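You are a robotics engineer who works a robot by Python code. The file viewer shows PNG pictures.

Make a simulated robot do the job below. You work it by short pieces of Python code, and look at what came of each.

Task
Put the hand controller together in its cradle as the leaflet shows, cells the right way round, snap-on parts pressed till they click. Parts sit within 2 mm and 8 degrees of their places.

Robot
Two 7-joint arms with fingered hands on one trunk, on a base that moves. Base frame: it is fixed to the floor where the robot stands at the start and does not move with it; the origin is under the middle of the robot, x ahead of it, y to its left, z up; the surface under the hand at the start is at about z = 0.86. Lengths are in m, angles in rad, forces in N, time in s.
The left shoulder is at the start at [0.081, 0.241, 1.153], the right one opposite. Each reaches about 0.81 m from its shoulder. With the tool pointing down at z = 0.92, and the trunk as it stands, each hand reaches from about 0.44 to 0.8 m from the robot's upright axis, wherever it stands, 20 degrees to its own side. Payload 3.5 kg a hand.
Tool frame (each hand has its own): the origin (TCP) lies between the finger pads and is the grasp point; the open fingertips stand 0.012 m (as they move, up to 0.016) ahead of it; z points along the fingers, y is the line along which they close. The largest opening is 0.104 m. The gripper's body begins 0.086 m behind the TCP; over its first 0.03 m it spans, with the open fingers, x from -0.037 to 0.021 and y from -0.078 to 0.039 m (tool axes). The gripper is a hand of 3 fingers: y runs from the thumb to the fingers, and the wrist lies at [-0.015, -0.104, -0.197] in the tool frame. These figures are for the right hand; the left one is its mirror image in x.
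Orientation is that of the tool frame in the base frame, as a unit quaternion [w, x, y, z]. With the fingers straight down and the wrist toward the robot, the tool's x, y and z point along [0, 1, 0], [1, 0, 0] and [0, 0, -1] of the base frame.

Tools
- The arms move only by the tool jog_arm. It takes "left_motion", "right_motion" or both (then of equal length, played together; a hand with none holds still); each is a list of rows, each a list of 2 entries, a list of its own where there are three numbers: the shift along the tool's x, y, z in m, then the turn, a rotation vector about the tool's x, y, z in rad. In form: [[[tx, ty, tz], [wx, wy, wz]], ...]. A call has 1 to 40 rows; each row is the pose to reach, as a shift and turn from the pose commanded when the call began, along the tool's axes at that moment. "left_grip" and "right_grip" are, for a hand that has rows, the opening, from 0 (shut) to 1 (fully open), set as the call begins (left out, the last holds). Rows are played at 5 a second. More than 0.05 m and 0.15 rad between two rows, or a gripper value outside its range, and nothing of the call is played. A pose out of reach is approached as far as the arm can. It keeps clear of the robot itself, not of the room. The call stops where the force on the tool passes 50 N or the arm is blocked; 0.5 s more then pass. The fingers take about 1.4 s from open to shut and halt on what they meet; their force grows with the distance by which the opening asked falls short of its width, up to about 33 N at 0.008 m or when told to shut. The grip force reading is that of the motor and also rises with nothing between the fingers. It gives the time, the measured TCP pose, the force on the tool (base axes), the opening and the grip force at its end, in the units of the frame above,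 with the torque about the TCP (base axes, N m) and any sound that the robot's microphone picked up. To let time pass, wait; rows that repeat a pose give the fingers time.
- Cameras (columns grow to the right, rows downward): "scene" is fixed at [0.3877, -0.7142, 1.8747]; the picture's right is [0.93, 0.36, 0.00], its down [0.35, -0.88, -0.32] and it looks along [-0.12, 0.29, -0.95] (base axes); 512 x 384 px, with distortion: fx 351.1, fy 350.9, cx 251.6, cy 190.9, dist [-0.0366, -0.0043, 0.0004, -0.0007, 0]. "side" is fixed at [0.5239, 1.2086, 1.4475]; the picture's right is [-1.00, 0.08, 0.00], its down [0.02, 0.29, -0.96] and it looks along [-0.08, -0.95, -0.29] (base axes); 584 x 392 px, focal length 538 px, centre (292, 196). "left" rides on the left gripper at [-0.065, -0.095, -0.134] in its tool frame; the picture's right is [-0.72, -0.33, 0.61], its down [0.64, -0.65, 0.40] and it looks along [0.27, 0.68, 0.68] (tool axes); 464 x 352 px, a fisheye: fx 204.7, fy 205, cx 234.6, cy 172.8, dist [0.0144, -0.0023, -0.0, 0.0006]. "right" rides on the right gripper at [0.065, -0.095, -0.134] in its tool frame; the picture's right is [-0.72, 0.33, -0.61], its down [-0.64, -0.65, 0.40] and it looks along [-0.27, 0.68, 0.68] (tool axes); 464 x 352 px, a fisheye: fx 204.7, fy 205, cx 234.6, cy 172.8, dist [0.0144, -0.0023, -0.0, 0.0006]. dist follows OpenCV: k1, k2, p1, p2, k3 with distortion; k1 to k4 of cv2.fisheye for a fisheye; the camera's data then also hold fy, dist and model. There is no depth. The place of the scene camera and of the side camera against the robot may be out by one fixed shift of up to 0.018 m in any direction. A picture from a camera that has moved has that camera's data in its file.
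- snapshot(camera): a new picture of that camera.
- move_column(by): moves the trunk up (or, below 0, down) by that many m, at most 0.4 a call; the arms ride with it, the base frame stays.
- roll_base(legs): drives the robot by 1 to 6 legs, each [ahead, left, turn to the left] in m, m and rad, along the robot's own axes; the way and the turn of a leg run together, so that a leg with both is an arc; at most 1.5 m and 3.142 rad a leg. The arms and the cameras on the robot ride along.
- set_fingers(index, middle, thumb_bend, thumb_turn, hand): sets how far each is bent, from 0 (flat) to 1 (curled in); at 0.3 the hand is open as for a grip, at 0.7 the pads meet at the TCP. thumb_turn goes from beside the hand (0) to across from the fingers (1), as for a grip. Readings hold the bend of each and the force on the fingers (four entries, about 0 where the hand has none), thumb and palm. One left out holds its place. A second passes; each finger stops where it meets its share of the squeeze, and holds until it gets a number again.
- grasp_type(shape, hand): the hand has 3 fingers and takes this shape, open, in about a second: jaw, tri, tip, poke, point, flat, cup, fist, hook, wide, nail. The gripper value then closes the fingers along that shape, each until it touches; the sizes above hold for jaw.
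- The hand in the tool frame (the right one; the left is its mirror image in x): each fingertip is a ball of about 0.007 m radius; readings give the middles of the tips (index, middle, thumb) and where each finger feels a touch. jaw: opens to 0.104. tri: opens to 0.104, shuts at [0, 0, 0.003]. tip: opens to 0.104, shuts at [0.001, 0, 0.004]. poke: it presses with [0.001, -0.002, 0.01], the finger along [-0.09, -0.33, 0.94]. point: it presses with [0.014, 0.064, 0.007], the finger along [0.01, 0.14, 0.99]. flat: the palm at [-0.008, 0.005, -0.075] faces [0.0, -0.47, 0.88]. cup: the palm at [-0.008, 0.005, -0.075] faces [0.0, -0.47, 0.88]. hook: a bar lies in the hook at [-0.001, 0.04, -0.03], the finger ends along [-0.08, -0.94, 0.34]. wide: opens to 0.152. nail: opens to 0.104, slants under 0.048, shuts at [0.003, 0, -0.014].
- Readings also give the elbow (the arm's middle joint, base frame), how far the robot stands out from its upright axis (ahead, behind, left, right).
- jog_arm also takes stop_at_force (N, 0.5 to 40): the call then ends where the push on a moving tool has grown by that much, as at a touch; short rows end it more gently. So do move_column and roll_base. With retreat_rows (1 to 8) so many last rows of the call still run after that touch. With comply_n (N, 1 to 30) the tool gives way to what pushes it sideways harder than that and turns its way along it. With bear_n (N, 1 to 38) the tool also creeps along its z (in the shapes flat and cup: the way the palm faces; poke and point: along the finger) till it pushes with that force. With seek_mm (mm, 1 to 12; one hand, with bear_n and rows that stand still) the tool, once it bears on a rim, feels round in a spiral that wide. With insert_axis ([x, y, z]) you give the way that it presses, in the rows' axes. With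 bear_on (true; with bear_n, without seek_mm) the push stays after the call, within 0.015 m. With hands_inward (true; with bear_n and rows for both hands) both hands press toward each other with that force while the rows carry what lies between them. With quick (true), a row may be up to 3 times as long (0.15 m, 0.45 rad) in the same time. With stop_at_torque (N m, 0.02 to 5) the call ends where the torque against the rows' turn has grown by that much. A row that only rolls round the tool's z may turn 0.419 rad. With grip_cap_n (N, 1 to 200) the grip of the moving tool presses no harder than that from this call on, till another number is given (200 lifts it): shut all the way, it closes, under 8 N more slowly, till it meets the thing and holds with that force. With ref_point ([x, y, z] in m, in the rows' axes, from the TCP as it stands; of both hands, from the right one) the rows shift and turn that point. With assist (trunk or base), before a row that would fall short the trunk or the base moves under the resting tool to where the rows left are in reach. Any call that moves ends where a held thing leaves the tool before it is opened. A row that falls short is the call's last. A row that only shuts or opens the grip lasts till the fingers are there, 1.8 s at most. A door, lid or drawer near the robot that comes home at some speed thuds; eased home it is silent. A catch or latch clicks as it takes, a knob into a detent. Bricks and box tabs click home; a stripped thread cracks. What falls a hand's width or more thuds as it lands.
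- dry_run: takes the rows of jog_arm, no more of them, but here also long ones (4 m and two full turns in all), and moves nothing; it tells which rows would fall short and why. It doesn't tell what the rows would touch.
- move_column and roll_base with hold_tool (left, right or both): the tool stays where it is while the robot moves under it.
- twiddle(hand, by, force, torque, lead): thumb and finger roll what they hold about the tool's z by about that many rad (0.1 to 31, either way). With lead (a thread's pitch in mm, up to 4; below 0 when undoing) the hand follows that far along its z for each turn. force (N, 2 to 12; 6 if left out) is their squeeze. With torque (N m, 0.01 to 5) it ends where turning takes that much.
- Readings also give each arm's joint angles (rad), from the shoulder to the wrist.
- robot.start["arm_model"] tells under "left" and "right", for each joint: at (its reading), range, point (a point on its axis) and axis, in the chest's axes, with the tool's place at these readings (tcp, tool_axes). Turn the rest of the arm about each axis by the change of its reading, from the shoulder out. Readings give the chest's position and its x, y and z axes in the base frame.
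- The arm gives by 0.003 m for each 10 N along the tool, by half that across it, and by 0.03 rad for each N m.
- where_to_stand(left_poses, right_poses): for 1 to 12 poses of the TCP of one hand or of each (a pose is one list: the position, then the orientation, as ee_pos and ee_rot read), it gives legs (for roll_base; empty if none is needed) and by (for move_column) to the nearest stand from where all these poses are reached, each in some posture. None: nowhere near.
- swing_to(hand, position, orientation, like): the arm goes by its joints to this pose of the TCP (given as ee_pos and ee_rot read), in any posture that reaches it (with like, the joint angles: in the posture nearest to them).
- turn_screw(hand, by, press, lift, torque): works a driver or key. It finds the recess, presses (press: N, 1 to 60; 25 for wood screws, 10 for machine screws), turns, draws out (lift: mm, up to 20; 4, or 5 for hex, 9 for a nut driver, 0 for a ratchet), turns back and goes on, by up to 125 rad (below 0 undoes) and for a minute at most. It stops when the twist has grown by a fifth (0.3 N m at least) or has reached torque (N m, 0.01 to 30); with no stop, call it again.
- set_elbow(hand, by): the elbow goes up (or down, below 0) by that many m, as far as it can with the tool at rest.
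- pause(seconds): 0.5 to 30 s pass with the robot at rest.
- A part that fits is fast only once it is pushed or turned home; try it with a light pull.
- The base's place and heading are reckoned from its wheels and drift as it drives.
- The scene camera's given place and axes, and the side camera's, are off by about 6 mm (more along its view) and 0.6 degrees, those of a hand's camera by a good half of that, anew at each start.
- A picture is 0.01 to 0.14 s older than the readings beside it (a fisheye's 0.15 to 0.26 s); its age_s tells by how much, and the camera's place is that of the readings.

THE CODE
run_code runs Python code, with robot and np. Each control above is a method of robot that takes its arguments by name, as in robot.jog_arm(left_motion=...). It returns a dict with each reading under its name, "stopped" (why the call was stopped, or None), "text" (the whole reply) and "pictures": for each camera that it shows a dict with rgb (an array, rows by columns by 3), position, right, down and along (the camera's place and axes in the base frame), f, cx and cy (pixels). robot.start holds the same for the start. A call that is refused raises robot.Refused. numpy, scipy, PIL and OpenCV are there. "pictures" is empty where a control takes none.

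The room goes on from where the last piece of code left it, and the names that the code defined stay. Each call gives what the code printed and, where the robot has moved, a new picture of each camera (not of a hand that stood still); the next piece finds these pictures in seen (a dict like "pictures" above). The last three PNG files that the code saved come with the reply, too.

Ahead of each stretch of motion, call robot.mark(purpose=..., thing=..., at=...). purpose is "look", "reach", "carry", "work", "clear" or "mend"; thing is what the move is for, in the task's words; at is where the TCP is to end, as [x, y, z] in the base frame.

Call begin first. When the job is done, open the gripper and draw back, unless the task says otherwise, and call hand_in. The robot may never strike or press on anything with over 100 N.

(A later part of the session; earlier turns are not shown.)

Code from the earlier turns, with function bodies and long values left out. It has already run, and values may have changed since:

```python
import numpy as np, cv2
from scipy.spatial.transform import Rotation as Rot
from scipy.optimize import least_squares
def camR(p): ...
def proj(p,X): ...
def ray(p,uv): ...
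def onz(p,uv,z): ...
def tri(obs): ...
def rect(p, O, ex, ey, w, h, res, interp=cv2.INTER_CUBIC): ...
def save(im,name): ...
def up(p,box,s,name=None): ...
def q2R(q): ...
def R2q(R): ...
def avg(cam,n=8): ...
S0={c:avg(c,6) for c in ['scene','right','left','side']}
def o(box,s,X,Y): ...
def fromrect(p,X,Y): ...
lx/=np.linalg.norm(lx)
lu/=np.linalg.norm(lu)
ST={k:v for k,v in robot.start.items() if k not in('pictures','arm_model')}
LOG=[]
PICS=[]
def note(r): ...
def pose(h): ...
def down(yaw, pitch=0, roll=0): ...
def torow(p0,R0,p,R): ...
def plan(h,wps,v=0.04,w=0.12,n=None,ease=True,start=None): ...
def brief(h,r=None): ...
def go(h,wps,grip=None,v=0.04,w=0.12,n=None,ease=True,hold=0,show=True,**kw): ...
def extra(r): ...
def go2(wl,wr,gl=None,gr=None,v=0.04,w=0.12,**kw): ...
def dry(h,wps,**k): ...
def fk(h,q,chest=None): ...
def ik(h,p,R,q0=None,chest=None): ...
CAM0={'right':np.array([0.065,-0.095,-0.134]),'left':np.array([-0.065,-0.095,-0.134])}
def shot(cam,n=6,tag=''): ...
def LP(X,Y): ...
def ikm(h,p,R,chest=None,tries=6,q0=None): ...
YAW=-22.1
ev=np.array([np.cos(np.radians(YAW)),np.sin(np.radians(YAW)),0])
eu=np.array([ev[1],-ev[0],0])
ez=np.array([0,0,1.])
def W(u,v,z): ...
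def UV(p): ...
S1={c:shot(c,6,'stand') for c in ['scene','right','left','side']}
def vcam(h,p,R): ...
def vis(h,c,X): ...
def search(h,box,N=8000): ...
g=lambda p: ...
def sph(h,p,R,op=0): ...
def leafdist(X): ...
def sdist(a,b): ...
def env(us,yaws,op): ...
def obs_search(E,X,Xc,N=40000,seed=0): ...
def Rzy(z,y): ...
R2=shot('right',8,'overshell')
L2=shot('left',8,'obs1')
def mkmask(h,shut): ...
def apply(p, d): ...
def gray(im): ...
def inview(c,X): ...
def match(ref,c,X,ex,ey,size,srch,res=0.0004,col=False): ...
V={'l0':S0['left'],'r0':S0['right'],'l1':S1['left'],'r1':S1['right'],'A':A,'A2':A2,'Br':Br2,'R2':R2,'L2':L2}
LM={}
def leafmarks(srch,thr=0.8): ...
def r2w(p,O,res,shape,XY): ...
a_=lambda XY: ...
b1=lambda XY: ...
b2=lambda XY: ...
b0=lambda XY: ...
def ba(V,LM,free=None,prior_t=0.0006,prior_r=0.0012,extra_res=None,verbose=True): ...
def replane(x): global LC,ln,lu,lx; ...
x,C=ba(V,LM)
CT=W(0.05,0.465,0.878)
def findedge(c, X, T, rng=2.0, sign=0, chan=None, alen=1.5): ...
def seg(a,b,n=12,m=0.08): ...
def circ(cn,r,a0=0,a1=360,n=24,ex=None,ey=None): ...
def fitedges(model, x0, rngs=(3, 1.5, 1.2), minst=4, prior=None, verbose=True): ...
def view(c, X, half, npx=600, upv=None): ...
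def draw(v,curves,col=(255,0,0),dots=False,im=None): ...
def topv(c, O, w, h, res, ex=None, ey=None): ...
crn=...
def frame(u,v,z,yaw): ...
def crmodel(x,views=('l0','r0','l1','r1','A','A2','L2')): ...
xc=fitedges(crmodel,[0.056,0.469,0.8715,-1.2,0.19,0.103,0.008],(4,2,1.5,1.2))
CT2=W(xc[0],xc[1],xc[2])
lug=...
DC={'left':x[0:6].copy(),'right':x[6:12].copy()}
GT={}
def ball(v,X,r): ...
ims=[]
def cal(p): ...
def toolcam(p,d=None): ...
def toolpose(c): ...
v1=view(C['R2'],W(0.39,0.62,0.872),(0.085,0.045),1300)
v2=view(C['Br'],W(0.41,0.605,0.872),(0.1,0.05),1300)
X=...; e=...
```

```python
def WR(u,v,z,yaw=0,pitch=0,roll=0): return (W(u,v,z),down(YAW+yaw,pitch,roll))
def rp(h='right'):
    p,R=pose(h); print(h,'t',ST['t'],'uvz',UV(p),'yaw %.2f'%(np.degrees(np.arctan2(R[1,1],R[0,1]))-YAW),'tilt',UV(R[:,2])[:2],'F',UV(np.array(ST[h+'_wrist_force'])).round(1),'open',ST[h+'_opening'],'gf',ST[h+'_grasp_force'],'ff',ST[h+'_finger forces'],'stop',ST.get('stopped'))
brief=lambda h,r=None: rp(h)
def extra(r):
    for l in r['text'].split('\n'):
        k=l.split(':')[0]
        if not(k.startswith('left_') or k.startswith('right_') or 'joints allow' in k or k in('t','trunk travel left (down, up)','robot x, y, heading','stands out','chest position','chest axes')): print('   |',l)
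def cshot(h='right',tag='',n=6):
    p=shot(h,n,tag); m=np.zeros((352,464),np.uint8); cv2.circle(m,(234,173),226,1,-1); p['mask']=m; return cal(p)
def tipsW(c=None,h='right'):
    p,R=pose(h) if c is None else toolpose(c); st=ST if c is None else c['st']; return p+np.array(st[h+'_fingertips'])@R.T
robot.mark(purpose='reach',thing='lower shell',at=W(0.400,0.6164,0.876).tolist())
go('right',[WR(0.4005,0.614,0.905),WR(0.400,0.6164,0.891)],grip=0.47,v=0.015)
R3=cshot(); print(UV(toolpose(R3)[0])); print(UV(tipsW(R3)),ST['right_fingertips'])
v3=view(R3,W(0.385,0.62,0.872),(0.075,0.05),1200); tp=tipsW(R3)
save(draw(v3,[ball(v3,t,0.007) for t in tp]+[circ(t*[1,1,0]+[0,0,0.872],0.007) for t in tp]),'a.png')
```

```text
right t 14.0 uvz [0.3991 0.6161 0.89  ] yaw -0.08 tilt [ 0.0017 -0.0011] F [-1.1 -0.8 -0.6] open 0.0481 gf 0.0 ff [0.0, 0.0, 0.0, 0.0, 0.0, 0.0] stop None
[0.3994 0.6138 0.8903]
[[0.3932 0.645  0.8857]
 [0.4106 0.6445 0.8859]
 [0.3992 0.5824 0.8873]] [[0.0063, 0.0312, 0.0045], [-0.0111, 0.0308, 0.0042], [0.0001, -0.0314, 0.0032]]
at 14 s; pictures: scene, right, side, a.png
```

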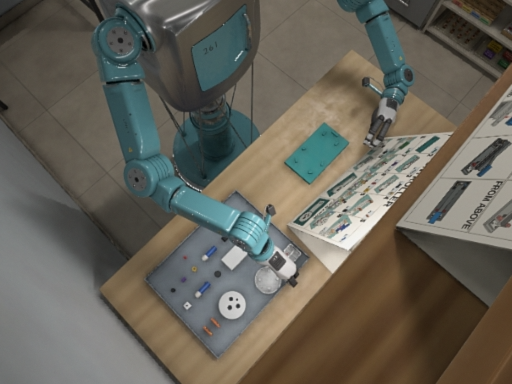

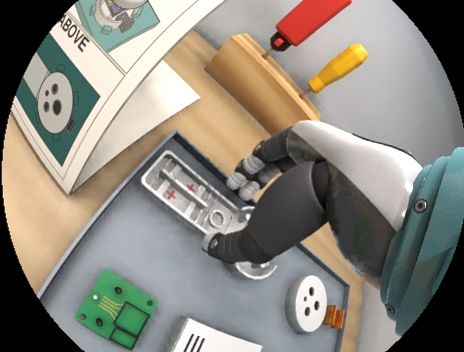

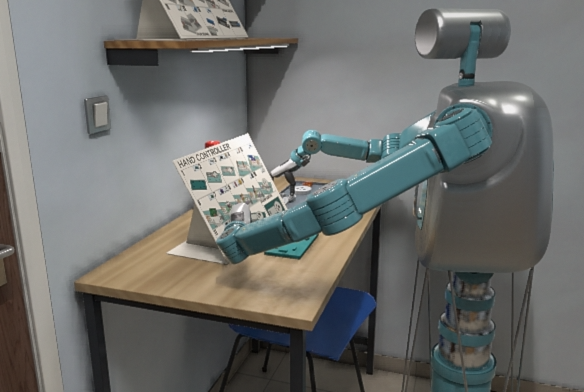

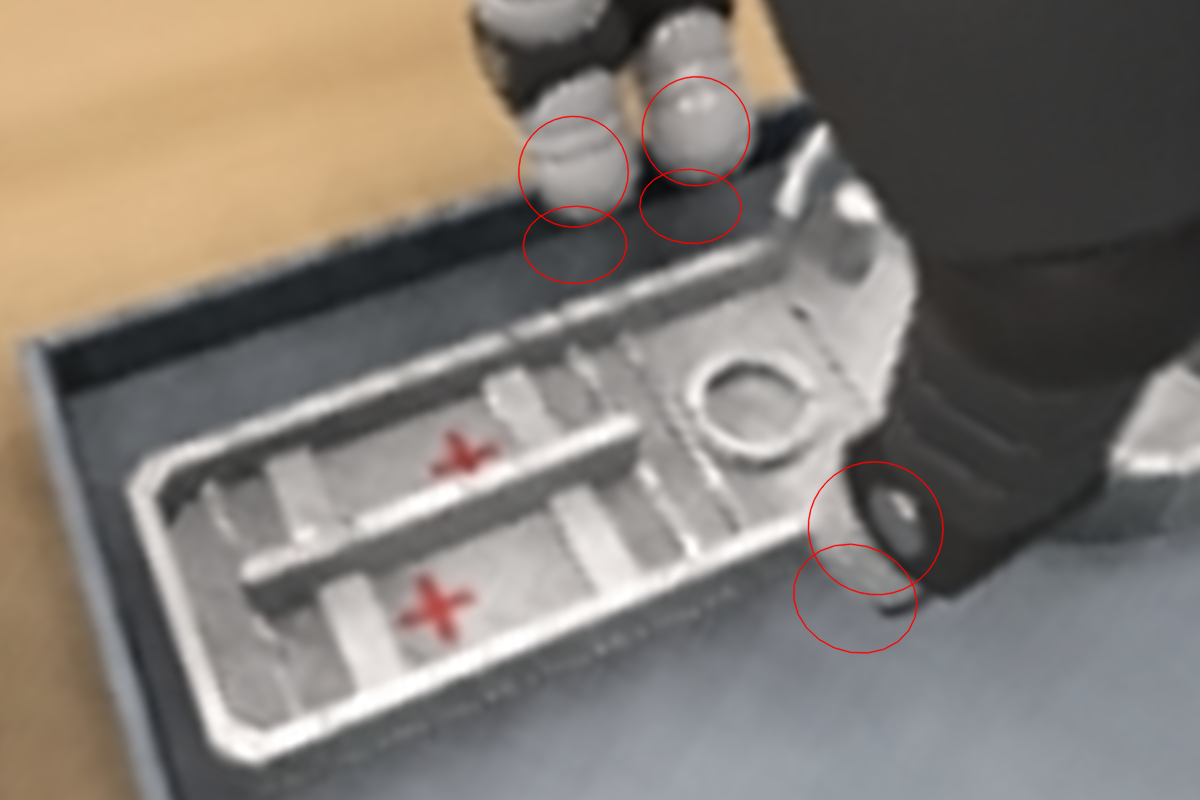

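```python
lib6=r'''
def addmark(name,ref,X,size,others,ex=None,ey=None,srch=0.003,thr=0.85):
    ex=eu if ex is None else ex; ey=-ev if ey is None else ey
    obs={ref:proj(C[ref],X)}
    for k in others:
        uv,s=match(C[ref],C[k],X,ex,ey,size,srch,0.0003,col=True)
        if s>thr: obs[k]=uv
    LM[name]=dict(X=X,obs=obs,size=size,ex=ex,ey=ey,sd=0.3); return obs
def observe(c,srch=0.004,thr=0.85,names=None):
    out={}
    for k,l in LM.items():
        if l.get('gone') or (names is not None and not k.startswith(names)): continue
        X=l['X']; isl=k.startswith('lf'); ex,ey,size=(lx,-lu,0.03) if isl else (l['ex'],l['ey'],l['size'])
        if not inview(c,np.array([X+ex*i*size/2+ey*j*size/2 for i in(-1,1) for j in(-1,1)])): continue
        d=X-c['position']; D=np.linalg.norm(d)
        if D/abs(d@np.cross(ex,ey)/D)>0.65: continue
        ref=next(iter(l['obs'])); 
        uv,s=match(C[ref],c,X,ex,ey,size,srch,0.0005 if isl else 0.0003,col=not isl)
        if s>thr: out[k]=uv
    return out
def register(c,pt=0.001,pr=0.002,verbose=True,**k):
    c0=c
    for it in range(2):
        ob=observe(c,**k)
        if not ob: print('no marks'); return c0
        X=np.array([LM[k_]['X'] for k_ in ob]); uv=np.array(list(ob.values()))
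        f=lambda d: np.r_[((proj(apply(c0,d),X)-uv)/0.2).ravel(),d[:3]/pt,d[3:]/pr]
        s=least_squares(f,np.zeros(6),loss='soft_l1',f_scale=1.5,x_scale=[1e-3]*6); c=apply(c0,s.x)
    c['obs']=ob
    if verbose: print('reg n',len(ob),'rms px %.2f'%(0.2*np.sqrt(np.mean(s.fun[:-6]**2))),'d',(s.x*1000).round(1),'tcp',UV(toolpose(c)[0]))
    return c
def fromtool(p,pos=None,R=None):
    h=p['cam']; t=toolcam(p); pos=np.array(p['st'][h+'_ee_pos']) if pos is None else pos; R=q2R(p['st'][h+'_ee_rot']) if R is None else R
    M=camR(t)@R.T; c=dict(p); c.update(position=pos+R@t['position'],right=M[0],down=M[1],along=M[2]); return c
'''
open('lib6.py','w').write(lib6); exec(lib6)
for nm,X,sz in[('t_hnl',W(0.3483,0.4882,0.8745),0.012),('t_hfr',W(0.3831,0.5214,0.8745),0.012),('t_trace',W(0.360,0.503,0.8745),0.014),('t_groove',W(0.4248,0.503,0.8808),0.028)]:
    print(nm,list(addmark(nm,'R2',X,sz,['Br','A'] if 0 else ['Br'])))
R3r=register(R3); print(list(R3r['obs']))
V['R3']=PICS[-1]
for k,uv in R3r['obs'].items(): LM[k]['obs']['R3']=uv
x,C=ba(V,LM,prior_t=0.0008,prior_r=0.0015)
DC={'left':x[0:6].copy(),'right':x[6:12].copy()}
for k in V:
    h=V[k]['cam']; p,R=toolpose(C[k]); st=V[k]['st']; pg,Rg=toolpose(cal(V[k])); pf=fk(h,st[h+'_joint angles'],(np.array(st['chest position']),np.array(st['chest axes']).T))[0]
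    if V[k]['tag']!='start': print(k,'ee',(UV(st[h+'_ee_pos']-p)*1000).round(1),(Rot.from_matrix(q2R(st[h+'_ee_rot'])@R.T).as_rotvec()*1000).round(1),'cam',(UV(pg-p)*1000).round(1),(Rot.from_matrix(Rg@R.T).as_rotvec()*1000).round(1),'fk',(UV(pf-p)*1000).round(1))
for k in LM:
    if k.startswith('t_'): print(k,UV(LM[k]['X']))
```

```text
t_hnl ['R2']
t_hfr ['R2', 'Br']
t_trace ['R2']
t_groove ['R2']
reg n 8 rms px 0.17 d [ 0.5 -1.3 -0.2  0.9  0.1 -1.1] tcp [0.3988 0.6148 0.8913]
['lf110', 'lf111', 'lf112', 'lf119', 'lf120', 't_hnl', 't_hfr', 't_trace']
rms 0.21068943606709042 med 0.11091721686148048
left  [ 2.7195 -1.1549 -1.797  -8.5297  4.7628  5.0475] +- [1.4255 1.2434 1.0182 2.2829 1.9485 2.7127]
right [ 2.8751  1.7935  3.0384 -8.3232 -2.7395 -3.525 ] +- [1.1842 1.4982 1.2757 2.1883 2.1323 2.4947]
drift [ 0.7841 -1.4714 -7.5522] plane [0.0002 0.0002 0.0005]
   l0 81 [ 0.08  0.09  0.6  -0.1  -0.87  0.09]
   r0 76 [ 0.02  0.36 -0.09 -0.46  0.05 -0.05]
   l1 49 [ 0.7   0.81  0.13 -1.25  0.81  0.55]
   r1 13 [-0.34  0.34  0.01 -0.48 -0.5  -0.57]
   A 72 [ 0.69 -0.53 -0.54  0.6   0.35  0.66]
   A2 60 [-0.94 -0.13 -0.18 -0.56  0.28 -0.55]
   Br 19 [ 0.27  0.16  0.17 -0.07  0.17  0.22]
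   R2 15 [-0.1   0.08  0.32 -0.06 -0.02  0.24]
   L2 10 [-0.34 -0.33 -0.14  0.77 -0.28 -0.44]
   R3 8 [ 0.36 -0.82 -0.2   0.55  0.13 -0.05]
l1 ee [0.1 0.2 1.2] [-0.7 -0.3  0.6] cam [0.1 0.9 1. ] [-0.8 -1.3 -0.1] fk [ 0.9 -0.8  0.7]
r1 ee [ 0.6  0.7 -0. ] [ 1.  -1.3 -0.4] cam [0.  0.4 0.4] [-0.1 -0.8 -0.3] fk [-0.2 -1.1 -0.8]
A ee [-0.1  0.6 -0.6] [ 0.4 -3.5  2.3] cam [-0.9 -0.4 -0.4] [-0.   0.2  0.9] fk [-2.2  1.3 -0.2]
A2 ee [-0.5 -0.9 -0.3] [-0.7  1.3  0.2] cam [ 0.7  0.2 -0.5] [ 0.5 -0.5 -0.5] fk [-0.3  0.3 -0.9]
Br ee [ 0.2 -0.5 -0.1] [1.  1.  0.9] cam [-0.4 -0.1  0. ] [0.  0.1 0.3] fk [-0.3  0.1 -0.5]
R2 ee [-0.2  0.4  0.7] [-1.1 -0.8  0.3] cam [-0.1 -0.1  0.3] [-0.1  0.1  0.2] fk [-1.2  1.2  2. ]
L2 ee [ 0.4 -1.1 -0.1] [ 1.6 -2.6 -0.8] cam [ 0.2 -0.  -0.6] [ 0.9 -0.2  0.1] fk [-1.3 -0.1  1.2]
R3 ee [ 0.1  1.7 -1. ] [-5.7 -1.1  1.9] cam [ 0.4 -0.6 -0.7] [ 0.1  0.5 -0.3] fk [-0.9  1.7  0.1]
t_hnl [0.3481 0.4882 0.8739]
t_hfr [0.3827 0.5212 0.8753]
t_trace [0.3594 0.5029 0.8765]
t_groove [0.4247 0.503  0.8807]
at 14 s; pictures: none, as the robot has not moved
```

```python
v3r=dict(v3); 
print('rim',UV(onz(v3,[(600,291),(690,262),(400,366)],0.872)),'tray base',UV(onz(v3,[(480,260),(300,322)],0.8635)),'tray top inner',UV(onz(v3,[(480,208),(300,270)],0.875)),'near',UV(onz(v3,[(700,577),(500,668)],0.872)))
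def rel(h,d,rot=None,**k):
    p,R=pose(h); pts=np.atleast_2d(d); return go(h,[(p+W(*a),R if rot is None else Rot.from_rotvec(ez*np.radians(rot)).as_matrix()@R) for a in pts],**k)
```

```text
rim [[0.3927 0.6359 0.872 ]
 [0.4058 0.6353 0.872 ]
 [0.3644 0.6357 0.872 ]] tray base [[0.383  0.6549 0.8635]
 [0.3563 0.6552 0.8635]] tray top inner [[0.3833 0.6539 0.875 ]
 [0.3578 0.6538 0.875 ]] near [[0.3845 0.5923 0.872 ]
 [0.3592 0.5917 0.872 ]]
at 14 s; pictures: none, as the robot has not moved
```

```python
r=rel('right',(0,0.0002,-0.019),n=7,ease=False,stop_at_force=2.0)
print(r['text'])
R4=cshot(); R4r=register(R4); print(UV(toolpose(R4)[0])); print(UV(tipsW(R4r)))
v4=view(R4r,W(0.385,0.62,0.872),(0.075,0.05),1200); tp=tipsW(R4r)
save(draw(v4,[ball(v4,t,0.007) for t in tp]),'a.png')
```

```text
right t 15.7 uvz [0.4001 0.6153 0.8816] yaw -0.17 tilt [0. 0.] F [ 0.6 -0.9  0.4] open 0.0483 gf 0.1 ff [0.0, 0.8, 0.0, 0.0, 0.1, 0.1] stop stopped in row 6 (right hand): the force on the tool changed by as much as was asked; the commanded pose now lies on the row's line, as far along as the tool got
   | stopped in row 6 (right hand): the force on the tool changed by as much as was asked; the commanded pose now lies on the row's line, as far along as the tool got
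t: 15.7
left_ee_pos: [0.5404, -0.1805, 0.9371]
left_ee_rot: [0.434, 0.895, 0.03, -0.104]
left_wrist_force: [-0.4, 0.8, -0.5]
left_wrist_torque: [0.01, 0.01, 0.0]
left_opening: 0.0034
left_grasp_force: 0.1
left_shape: jaw
left_bend: [0.72, 0.71, 0.75, 1.0]
left_finger forces: [0.0, 0.1, 0.1, 0.0, 0.1, 0.0]
left_fingertips: [[-0.0059, 0.0009, 0.0014], [0.0121, 0.0053, 0.0023], [0.0013, 0.0052, -0.0014]]
left_joint angles: [1.159, 0.604, -1.538, 0.888, 0.154, 0.967, 1.218]
left_elbow: [0.3699, 0.1792, 1.1]
right_ee_pos: [0.4196, -0.6022, 0.8816]
right_ee_rot: [0.0, 0.83, 0.557, 0.0]
right_wrist_force: [-1.0, -0.2, 0.4]
right_wrist_torque: [-0.01, 0.0, -0.04]
right_opening: 0.0483
right_grasp_force: 0.1
right_shape: jaw
right_bend: [0.52, 0.52, 0.5, 1.0]
right_finger forces: [0.0, 0.8, 0.0, 0.0, 0.1, 0.1]
right_fingertips: [[0.0063, 0.0312, 0.0045], [-0.0111, 0.0308, 0.0042], [0.0001, -0.0314, 0.0032]]
right_touch: [-, [-0.0112, 0.04, 0.0065], -]
right_joint angles: [0.888, 0.546, -0.604, 1.21, 0.611, -1.084, 0.298]
right_elbow: [0.0445, -0.5231, 1.0636]
right joints allow a turn about the tool's z of: [1.396, -0.873]
trunk travel left (down, up): [-0.33, 0.424]
robot x, y, heading: [-0.0507, -0.0692, -0.401]
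stands out: [0.706, 0.24, 0.447, 0.457]
chest position: [-0.0129, -0.0806, 1.2363]
chest axes: [[0.9161, -0.387, -0.1048], [0.3891, 0.9212, 0.0], [0.0965, -0.0407, 0.9945]]
stopped in row 6 (right hand): the force on the tool changed by as much as was asked; the commanded pose now lies on the row's line, as far along as the tool got
reg n 6 rms px 0.16 d [ 0.1  1.1 -0.3 -1.5  0.1 -0.1] tcp [0.3997 0.6153 0.8807]
[0.3989 0.6163 0.881 ]
[[0.3935 0.6465 0.8761]
 [0.4109 0.646  0.8764]
 [0.3995 0.5839 0.8776]]
at 16 s; pictures: scene, right, side, a.png
```

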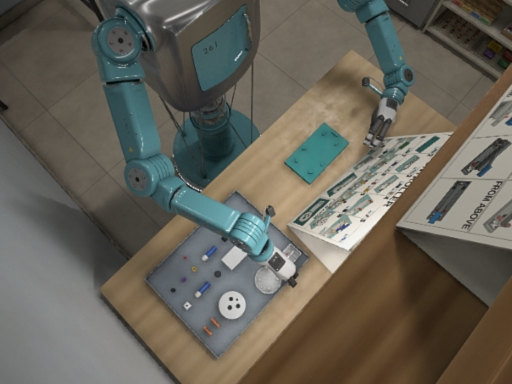

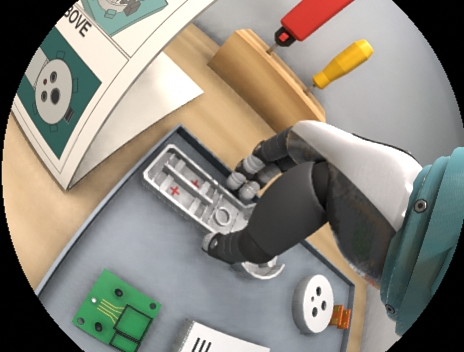

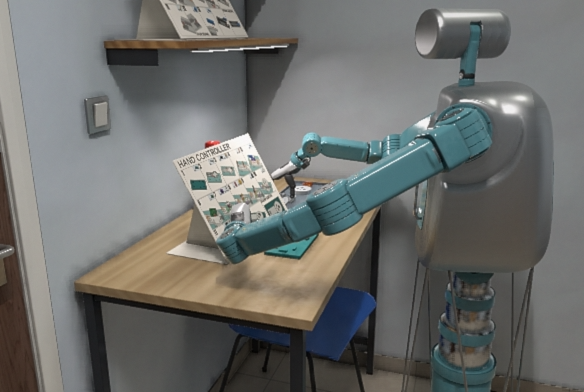

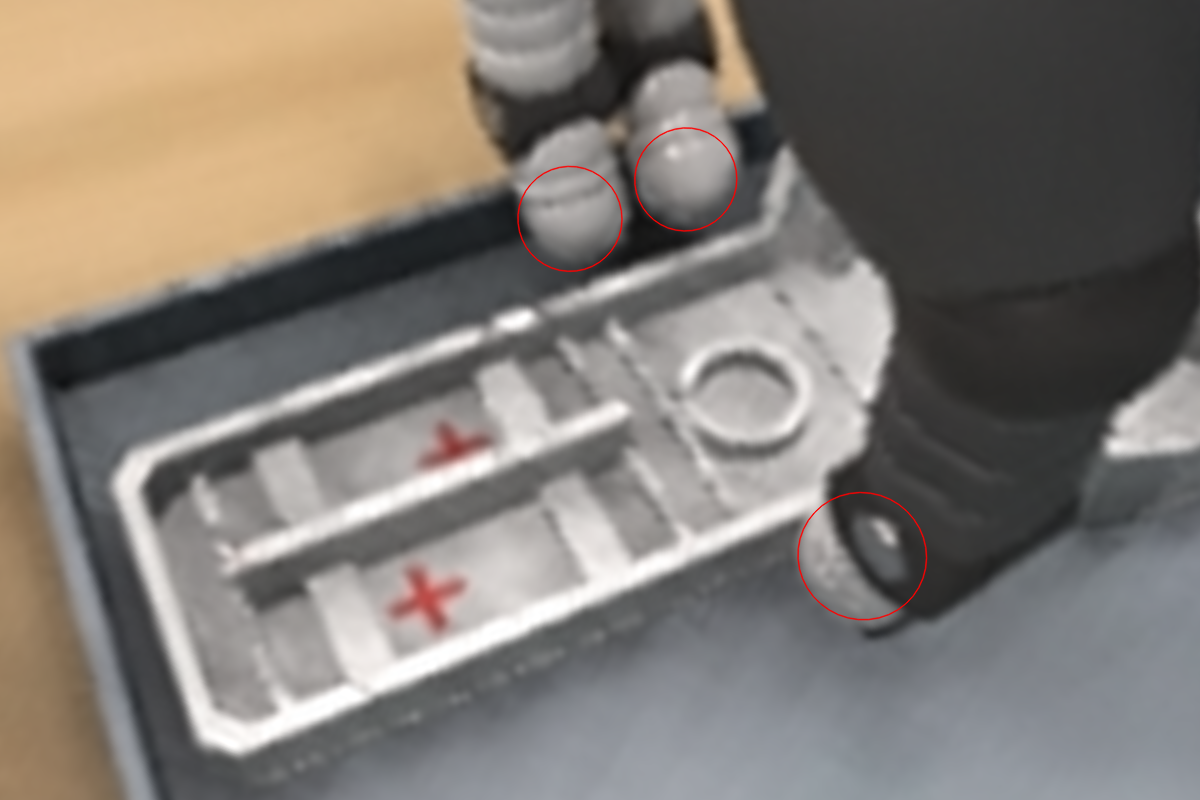

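```python
r=rel('right',[(0,-0.0024,0.0),(0,-0.0024,-0.010)],n=5,ease=False,stop_at_force=2.0)
print(ST.get('right_touch'), [l for l in r['text'].split('\n') if 'touch' in l])
R5=cshot(); R5r=register(R5); print(UV(toolpose(R5)[0])); print(UV(tipsW(R5r)))
v5=view(R5r,W(0.385,0.62,0.872),(0.075,0.05),1000); tp=tipsW(R5r)
save(draw(v5,[ball(v5,t,0.007) for t in tp]),'a.png')
```

```text
right t 17.2 uvz [0.3983 0.6148 0.8802] yaw -0.17 tilt [0. 0.] F [ 0.1 -0.8  0.9] open 0.0483 gf 0.0 ff [0.0, 0.8, 0.0, 0.0, 0.0, 0.0] stop stopped in row 5 (right hand): the force on the tool changed by as much as was asked; the commanded pose now lies on the row's line, as far along as the tool got
   | stopped in row 5 (right hand): the force on the tool changed by as much as was asked; the commanded pose now lies on the row's line, as far along as the tool got
[None, [-0.0106, 0.0414, 0.0039], None] ['right_touch: [-, [-0.0106, 0.0414, 0.0039], -]']
reg n 6 rms px 0.17 d [-0.2  2.1  1.1 -1.1  0.5 -1. ] tcp [0.3995 0.6133 0.8791]
[0.3978 0.6141 0.8808]
[[0.3933 0.6445 0.8746]
 [0.4107 0.6441 0.8749]
 [0.3993 0.5819 0.8759]]
at 17 s; pictures: scene, side, a.png
```

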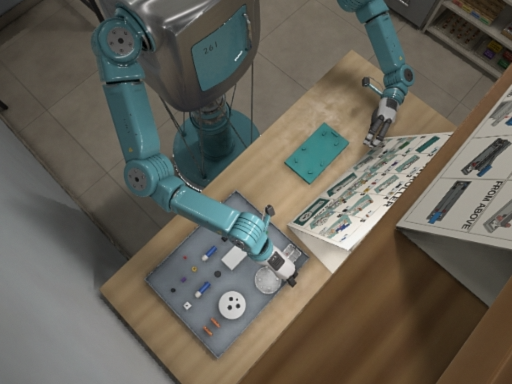

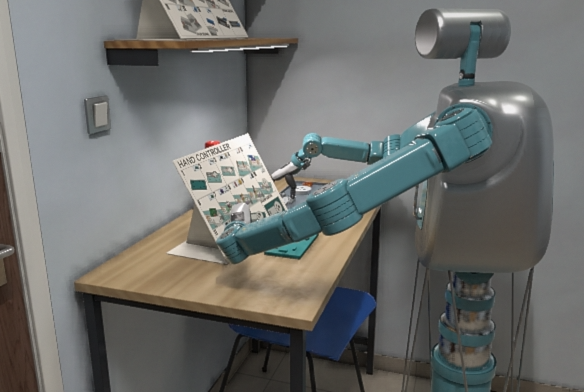

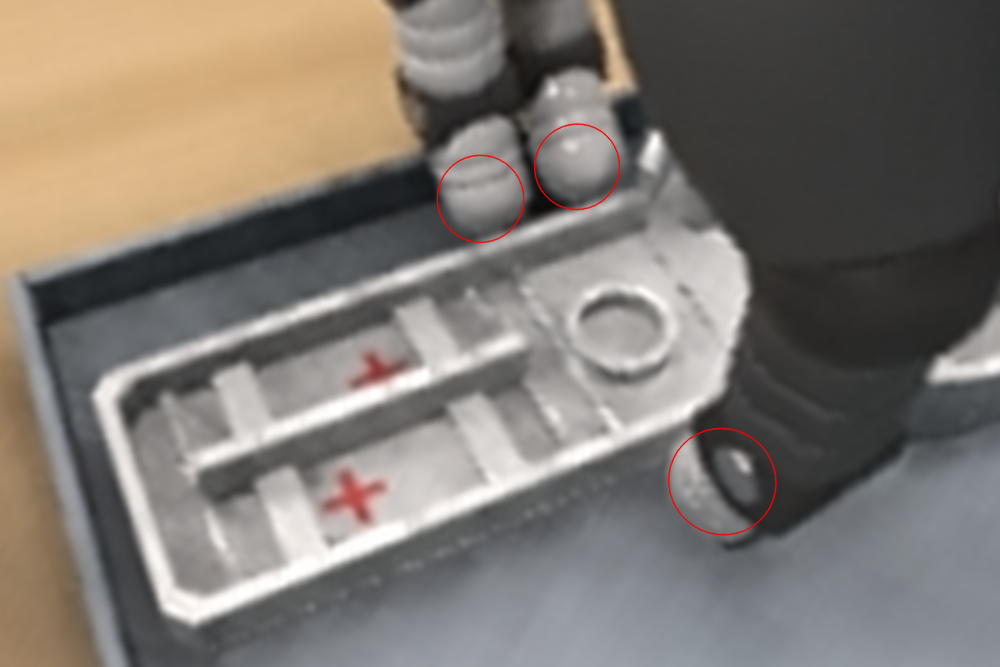

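```python
p,R=pose('right')
rows=[torow(p,R,p+W(*d),R) for d in[(0,-0.0022,0.0003),(0,-0.0044,0.0003),(0,-0.0042,-0.002),(0,-0.0038,-0.004),(0,-0.0038,-0.006),(0,-0.0038,-0.008)]]
r=note(robot.jog_arm(right_motion=rows,stop_at_force=2.5)); rp(); print([l for l in r['text'].split('\n') if 'touch' in l])
R6=cshot(); R6r=register(R6); print(UV(toolpose(R6)[0])); print(UV(tipsW(R6r)))
v5=view(R6r,W(0.385,0.62,0.872),(0.075,0.05),1000); tp=tipsW(R6r)
save(draw(v5,[ball(v5,t,0.007) for t in tp]),'a.png')
```

```text
right t 18.8 uvz [0.3994 0.6101 0.8769] yaw -0.17 tilt [0. 0.] F [-1.2  0.1  1.1] open 0.0492 gf 0.0 ff [0.3, 0.5, 0.0, 0.0, 0.0, 0.0] stop stopped in row 6 (right hand): the force on the tool changed by as much as was asked; the commanded pose now lies on the row's line, as far along as the tool got
['right_touch: [[0.01, 0.033, 0.0128], [-0.0123, 0.0449, 0.0006], -]']
reg n 6 rms px 0.18 d [ 0.1 -0.   0.5 -1.   0.3  0.3] tcp [0.3993 0.6099 0.8765]
[0.399  0.6097 0.8768]
[[0.3931 0.6412 0.872 ]
 [0.4101 0.6409 0.8738]
 [0.3992 0.5785 0.8732]]
at 19 s; pictures: scene, right, side, a.png
```

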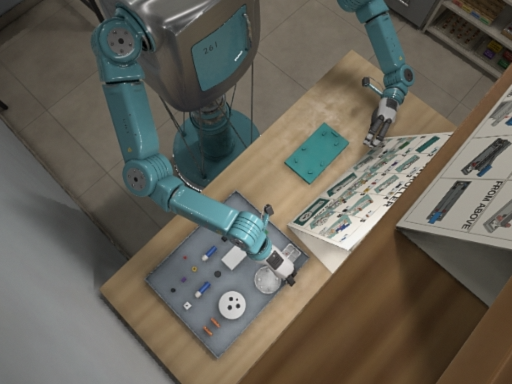

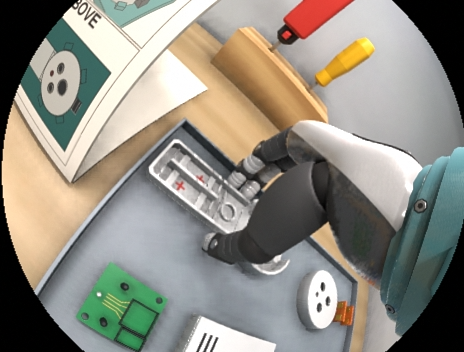

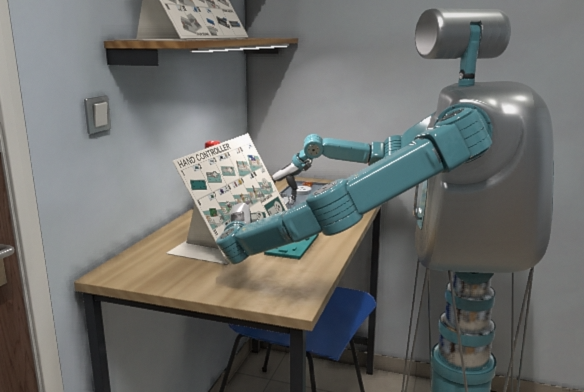

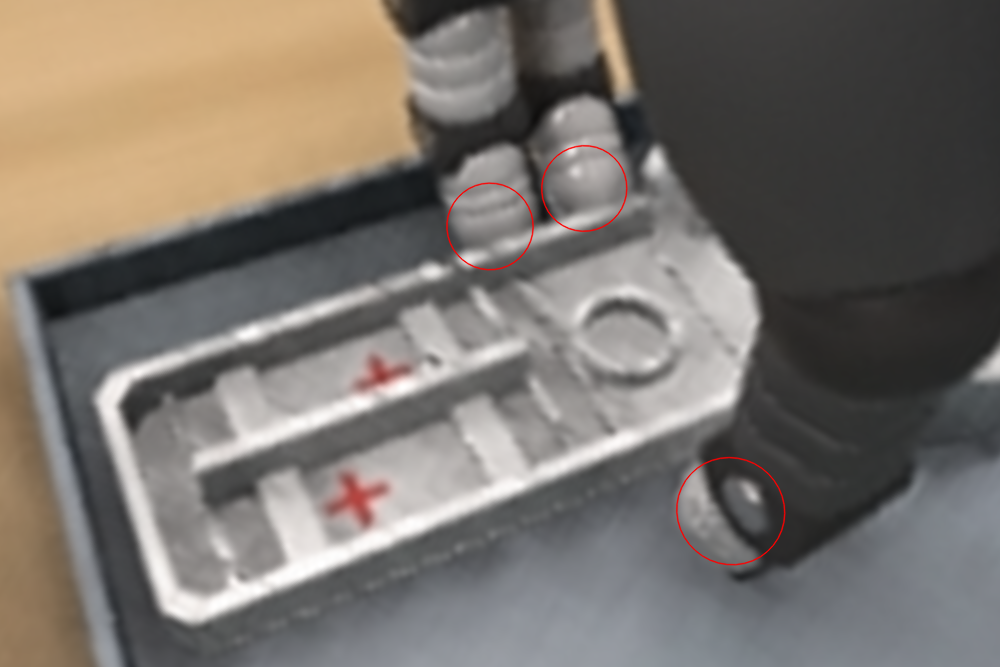

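```python
ZF=0.8637
def touch(h='right'): print('touch',LOG[-1].get(h+'_touch'),'tips',ST[h+'_fingertips'])
r=note(robot.jog_arm(right_motion=[[[0,-0.0003,0],[0,0,0]]],right_grip=0.0,grip_cap_n=12)); rp(); touch(); extra(r)
R7=cshot(); R7r=register(R7)
v5=view(R7r,W(0.385,0.62,0.872),(0.075,0.05),1000); tp=tipsW(R7r)
save(draw(v5,[ball(v5,t,0.007) for t in tp]),'a.png')
```

```text
right t 20.2 uvz [0.3995 0.6104 0.8772] yaw -0.17 tilt [0. 0.] F [0.1 0.7 0.8] open 0.036 gf 12.1 ff [7.7, 4.8, 0.0, 0.0, 11.3, 0.0] stop None
touch [[0.0064, 0.0206, 0.0049], [-0.0103, 0.0212, 0.0049], [0.0002, -0.022, 0.0032]] tips [[0.0055, 0.0251, 0.004], [-0.0112, 0.026, 0.0051], [0.0003, -0.0268, 0.0028]]
reg n 6 rms px 0.17 d [-0.1  0.3  0.4 -1.4  0.1  0.5] tcp [0.3996 0.6098 0.8765]
at 20 s; pictures: scene, right, side, a.png
```

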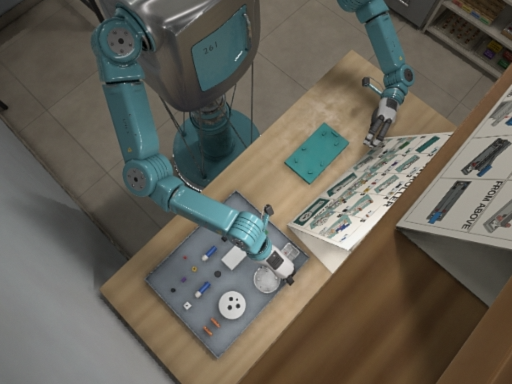

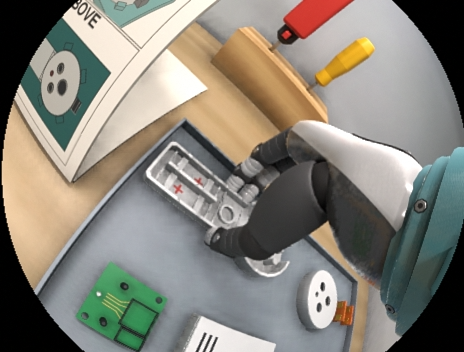

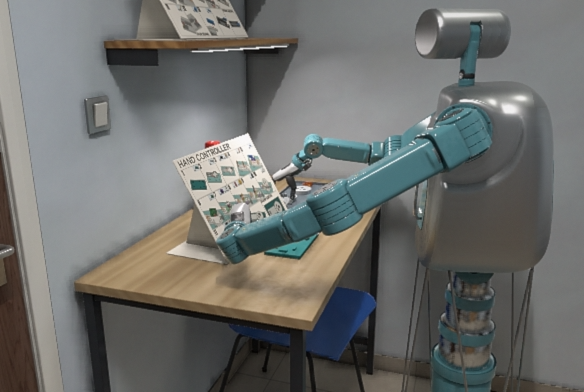

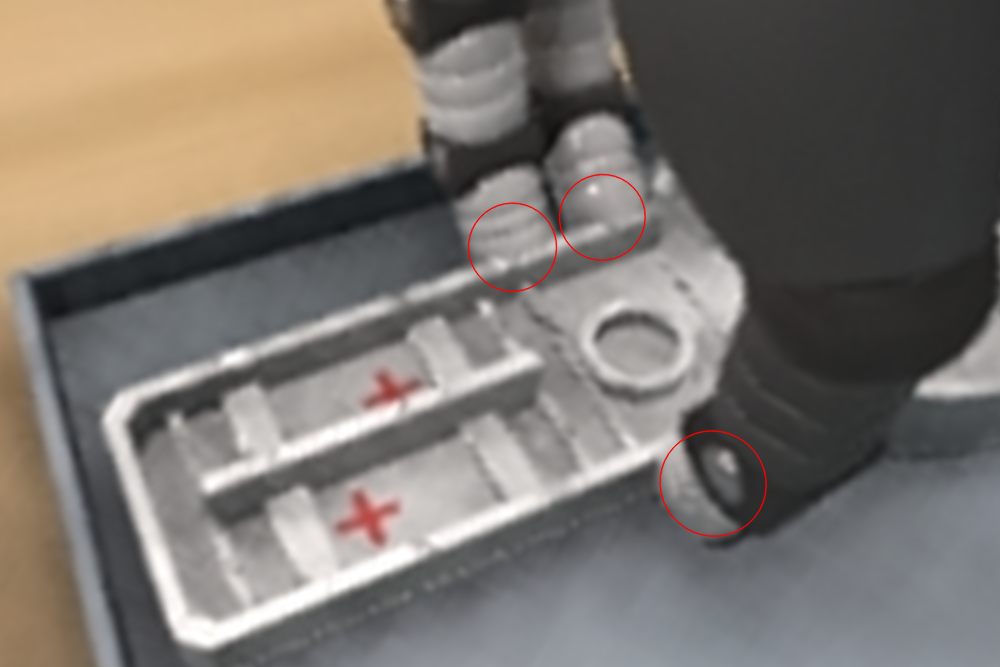

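```python
robot.mark(purpose='carry',thing='lower shell',at=W(0.050,0.4712,0.884).tolist())
rows=plan('right',[WR(0.3996,0.608,0.897),WR(0.398,0.585,0.918),WR(0.365,0.505,0.925),WR(0.25,0.472,0.922,-0.7),WR(0.09,0.471,0.912,-1.3),WR(0.050,0.4712,0.896,-1.3)],v=0.028)
p,R=pose('right'); pre=[torow(p,R,p+W(0,-0.0002,0.003),R)]
print(len(rows),np.array(rows[0][0]))
r=note(robot.jog_arm(right_motion=rows)); rp(); touch(); extra(r)
R8=cshot(); R8r=register(R8); L8=cshot('left'); L8r=register(L8,names='lf')
v6=view(R8r,W(0.04,0.47,0.88),(0.09,0.05),1300); v7=view(L8r,W(0.02,0.471,0.88),(0.065,0.035),1300)
save(np.vstack([v6['rgb'],v7['rgb']]),'a.png')
```

```text
19 [-0.     -0.0004 -0.0074]
right t 24.3 uvz [0.0506 0.471  0.8956] yaw -1.31 tilt [ 0.0033 -0.0023] F [1.1 0.9 0.1] open 0.0358 gf 11.7 ff [7.0, 3.9, 0.1, 0.1, 11.0, 0.0] stop None
touch [[0.0056, 0.0206, 0.0043], [-0.0115, 0.0197, 0.0037], [0.001, -0.0224, 0.003]] tips [[0.0055, 0.0251, 0.004], [-0.011, 0.0251, 0.0043], [0.0007, -0.0265, 0.0035]]
reg n 60 rms px 0.12 d [ 1.9  0.3  0.9 -2.8  1.8 -1.8] tcp [0.0529 0.4708 0.896 ]
reg n 17 rms px 0.10 d [-0.5 -0.3 -0.   0.1  0.1 -2.8] tcp [-0.0364  0.5698  0.937 ]
at 24 s; pictures: scene, right, side, a.png
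```

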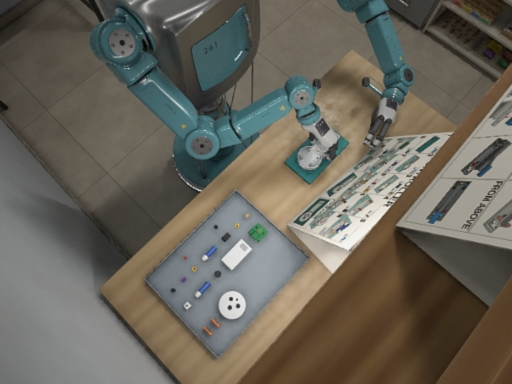

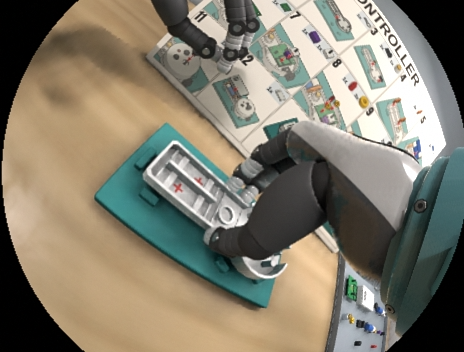

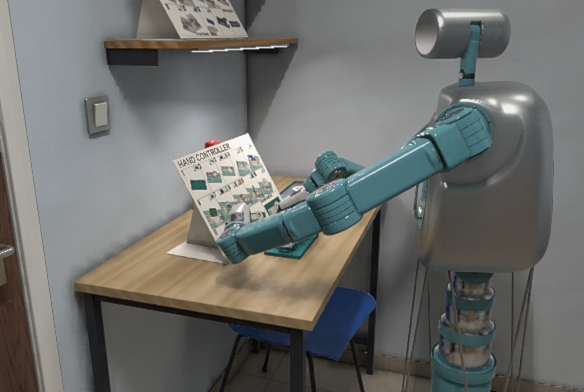

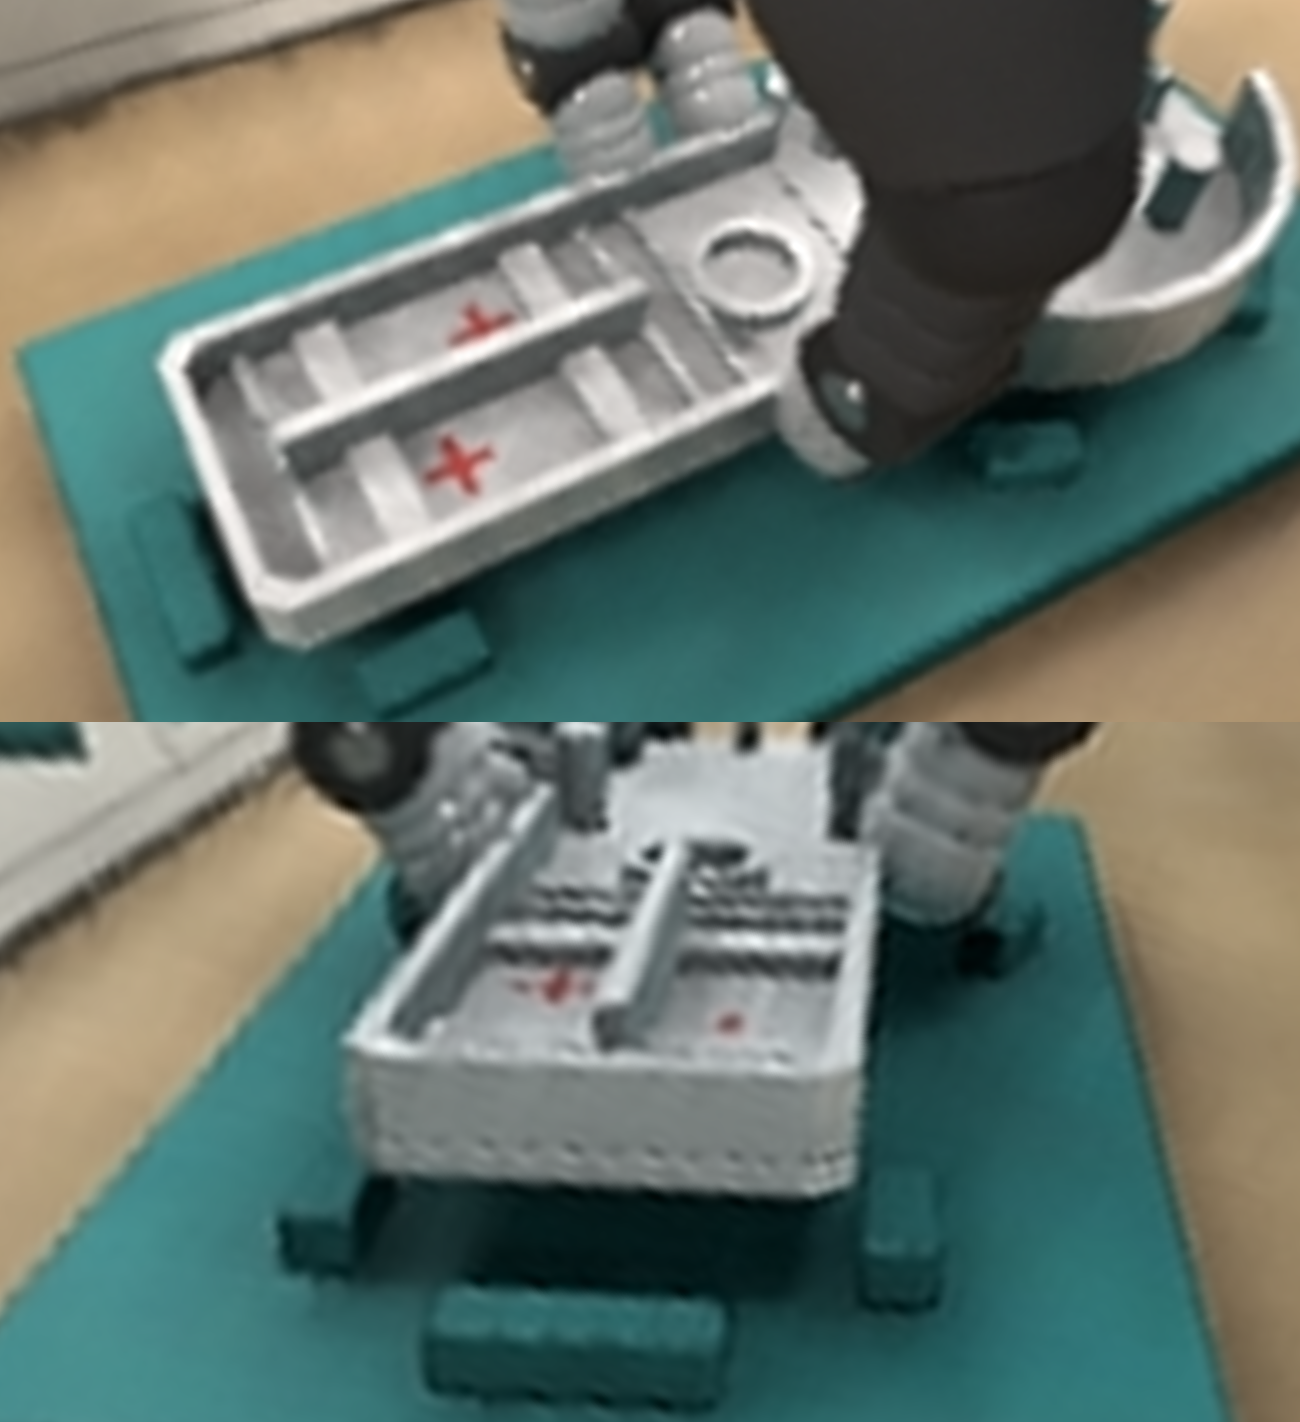

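```python
for nm,pp,cc in[('R8',PICS[-2],R8r),('L8',PICS[-1],L8r)]:
    V[nm]=pp
    for k,uv in cc['obs'].items(): LM[k]['obs'][nm]=uv
for k,d in crn.items():
    LM['c_'+k]=dict(X=tri([(C[v],r2w(C[v],CT,0.0003,(700,417),xy)) for v,xy in d.items()])[0],obs={v:r2w(C[v],CT,0.0003,(700,417),xy) for v,xy in d.items() if v!='L2'},sd=0.6,gone=True)
def v2p(v,xy): return proj(v['src'],v['position']+ray(v,np.array(xy,float))*0.2)
LM['c_FL']['obs']['R8']=v2p(v6,(17,350))
for nm,a,b in[('p1',(458,464),(731,301)),('p2',(479,329),(557,266)),('rib',(285,441),(612,277))]:
    X,e=tri([(v6,a),(v7,b)]); print(nm,UV(X),e); LM['x_'+nm]=dict(X=X,obs={'R8':v2p(v6,a),'L8':v2p(v7,b)},sd=0.5,gone=True)
x,C=ba(V,LM,prior_t=0.0008,prior_r=0.0015); DC={'left':x[0:6].copy(),'right':x[6:12].copy()}; replane(x)
for k in LM:
    if k[:2] in('c_','x_'): print(k,UV(LM[k]['X']),{v:(proj(C[v],LM[k]['X'])-uv).round(1).tolist() for v,uv in LM[k]['obs'].items()})
cR,cL=C['R8'],C['L8']; cR['mask']=R8['mask']; cL['mask']=L8['mask']; print(UV(toolpose(cR)[0]))
def pz(v,c,xy,z): return UV(onz(c,v2p(v,xy),z))
for z in(0.877,0.8785):
    print(z,'L far',pz(v7,cL,[(280,493),(355,493)],z)[:,:2].ravel(),'near',pz(v7,cL,[(865,521),(940,521)],z)[:,:2].ravel(),'tail',pz(v7,cL,[(422,610),(728,620),(440,563),(725,573)],z)[:,:2].ravel())
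    print('  R near',pz(v6,cR,[(352,660),(465,608),(488,652),(378,708)],z)[:,:2].ravel(),'tail',pz(v6,cR,[(130,510),(172,493),(232,632),(188,658)],z)[:,:2].ravel())
```

```text
p1 [0.0085 0.4622 0.89  ] [array([-0.05, -0.17]), array([0.19, 0.13])]
p2 [0.0199 0.4803 0.8887] [array([0.3 , 0.92]), array([-1.02, -0.81])]
rib [-0.0088  0.4708  0.8983] [array([-1.4 , -4.28]), array([5.01, 3.78])]
rms 0.2541413645092905 med 0.1254939494352243
left  [ 2.4499 -1.5345 -2.8813 -8.4843  2.8863  3.7923] +- [1.361  1.0873 0.8113 2.0228 1.502  1.7467]
right [ 4.0777  1.9528  2.6144 -7.9049 -1.9068 -4.8846] +- [0.9053 1.407  1.0954 1.8215 1.7335 1.6197]
drift [ 0.1355 -0.7172 -7.6998] plane [ 0.0004 -0.0014  0.0031]
   l0 84 [ 0.   -0.1   0.44 -0.02 -1.38  0.04]
   r0 80 [-0.02  0.26 -0.28 -0.18 -0.36  0.54]
   l1 53 [ 0.81  0.85 -0.16 -1.37  1.03  0.43]
   r1 13 [-0.45  0.27 -0.19 -0.18 -0.79 -0.63]
   A 76 [ 0.92 -0.58 -0.32  0.57  0.82  0.32]
   A2 62 [-1.1  -0.02  0.06 -0.56 -0.1  -0.21]
   Br 19 [ 0.26  0.24 -0.06  0.08 -0.02  0.12]
   R2 15 [-0.28 -0.1   0.34  0.1  -0.01  0.21]
   L2 10 [-0.3  -0.13 -0.07  0.47  0.08  0.06]
   R3 8 [ 0.16 -1.03 -0.04  0.59  0.17  0.08]
   R8 64 [ 0.62  0.51  0.41 -0.91  0.88 -0.63]
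   L8 20 [-0.15 -0.12 -0.16  0.38 -0.27 -0.41]
c_FL [-0.0373  0.5243  0.8707] {'l0': [-0.1, 0.0], 'r0': [0.1, 0.1], 'l1': [0.4, -0.0], 'A': [0.2, 0.2], 'A2': [-0.6, 0.0], 'R8': [0.3, -0.0]}
c_NL [-0.0383  0.4215  0.8719] {'l0': [-0.0, -0.3], 'r0': [-0.5, -0.4], 'l1': [0.2, -0.1], 'A': [0.1, 0.0]}
c_FR [0.1529 0.5204 0.8712] {'l0': [-0.2, -0.4], 'r0': [0.2, 0.0], 'l1': [-0.4, -0.3], 'A': [0.1, 0.3], 'A2': [-0.1, 0.3]}
c_NR [0.1518 0.4177 0.875 ] {'r0': [0.1, -0.2], 'l1': [0.3, 0.3], 'A': [0.1, -0.1]}
x_p1 [0.0083 0.4619 0.8899] {'R8': [-0.0, 0.0], 'L8': [-0.1, -0.0]}
x_p2 [0.0197 0.4801 0.8886] {'R8': [-0.1, 0.1], 'L8': [-0.2, -0.1]}
x_rib [-0.0091  0.4704  0.8982] {'R8': [0.4, -0.3], 'L8': [0.6, 0.1]}
[0.0516 0.4702 0.8954]
0.877 L far [-0.0097  0.5008 -0.009   0.4941] near [-0.0098  0.4489 -0.0092  0.4424] tail [-0.0288  0.4839 -0.0279  0.4595 -0.021   0.484  -0.0203  0.4603]
  R near [-0.0128  0.451   0.002   0.4503  0.002   0.4436 -0.0125  0.4438] tail [-0.0302  0.4848 -0.0246  0.4845 -0.0243  0.4618 -0.0301  0.4612]
0.8785 L far [-0.0126  0.4999 -0.0119  0.4933] near [-0.0127  0.4489 -0.0121  0.4426] tail [-0.0313  0.4833 -0.0305  0.4594 -0.0237  0.4834 -0.023   0.4601]
  R near [-0.0128  0.4503  0.0019  0.4496  0.0019  0.443  -0.0125  0.4432] tail [-0.03    0.4838 -0.0245  0.4835 -0.0242  0.4609 -0.0299  0.4604]
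at 24 s; pictures: none, as the robot has not moved
```

```python
def frame6(x):
    Rm=np.array([eu,ev,ez]).T@Rot.from_euler('zyx',[x[3],x[4],x[5]],degrees=True).as_matrix(); O=W(*x[:3])
    F=lambda a,b,c=0: O+Rm@np.array([a,b,c]); F.R=Rm; F.O=O; return F
def shmodel(x):
    F=frame6(x); L,w,h,Rh,H=x[6:11]; ex,ey=F.R[:,0],F.R[:,1]; o={}
    return [(cR,*seg(F(-L+.006,w,h),F(-.06,w,h)),o),(cR,*seg(F(-L,w-.005,h),F(-L,-w+.005,h)),o),(cR,*seg(F(-L+.006,-w,0),F(-.06,-w,0)),o),
     (cR,*seg(F(-L+.006,-w,h),F(-.06,-w,h)),dict(sign=1 )) if 0 else (cR,*circ(F(0,0,0),Rh,-115,-75,10,ex,ey),o),(cR,*circ(F(0,0,H),Rh,-45,-22,8,ex,ey),o),
     (cL,*seg(F(-L,w-.005,0),F(-L,-w+.005,0)),o),(cL,*seg(F(-L+.006,w,h),F(-.07,w,h)),o),(cL,*seg(F(-L+.005,-w,h),F(-.07,-w,h)),o),(cL,*seg(F(-L+.003,-w,0),F(-L+.003,-w,h),5,.2),o),(cL,*seg(F(-L+.003,w,0),F(-L+.003,w,h),5,.2),o)]
x0=[0.0965,0.4688,0.8845,-1.3,0,0,0.119,0.0215,0.0105,0.036,0.016]
xs=fitedges(shmodel,x0,(3,2,1.2),prior=[.003,.003,.003,2,1,1,.003,.002,.002,.003,.003])
v6=view(cR,W(0.04,0.47,0.88),(0.09,0.05),1300); v7=view(cL,W(0.02,0.471,0.88),(0.065,0.035),1300)
M=shmodel(xs)
save(np.vstack([draw(v6,[m[1] for m in M if m[0] is cR],dots=True),draw(v7,[m[1] for m in M if m[0] is cL],dots=True)]),'a.png')
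F=frame6(xs); print('tail',UV(F(-xs[6],0,0)),'at lug',UV(F(-xs[6]+.011,0,0)),'head',UV(F(0,0,0)))
```

```text
fit [ 0.0974  0.4679  0.8862 -1.7098  0.1112 -0.2633  0.1171  0.0212  0.0069  0.0362  0.0112] n 105 rms px 0.21
tail [-0.0197  0.4714  0.8864] at lug [-0.0087  0.471   0.8863] head [0.0974 0.4679 0.8862]
at 24 s; pictures: a.png
```

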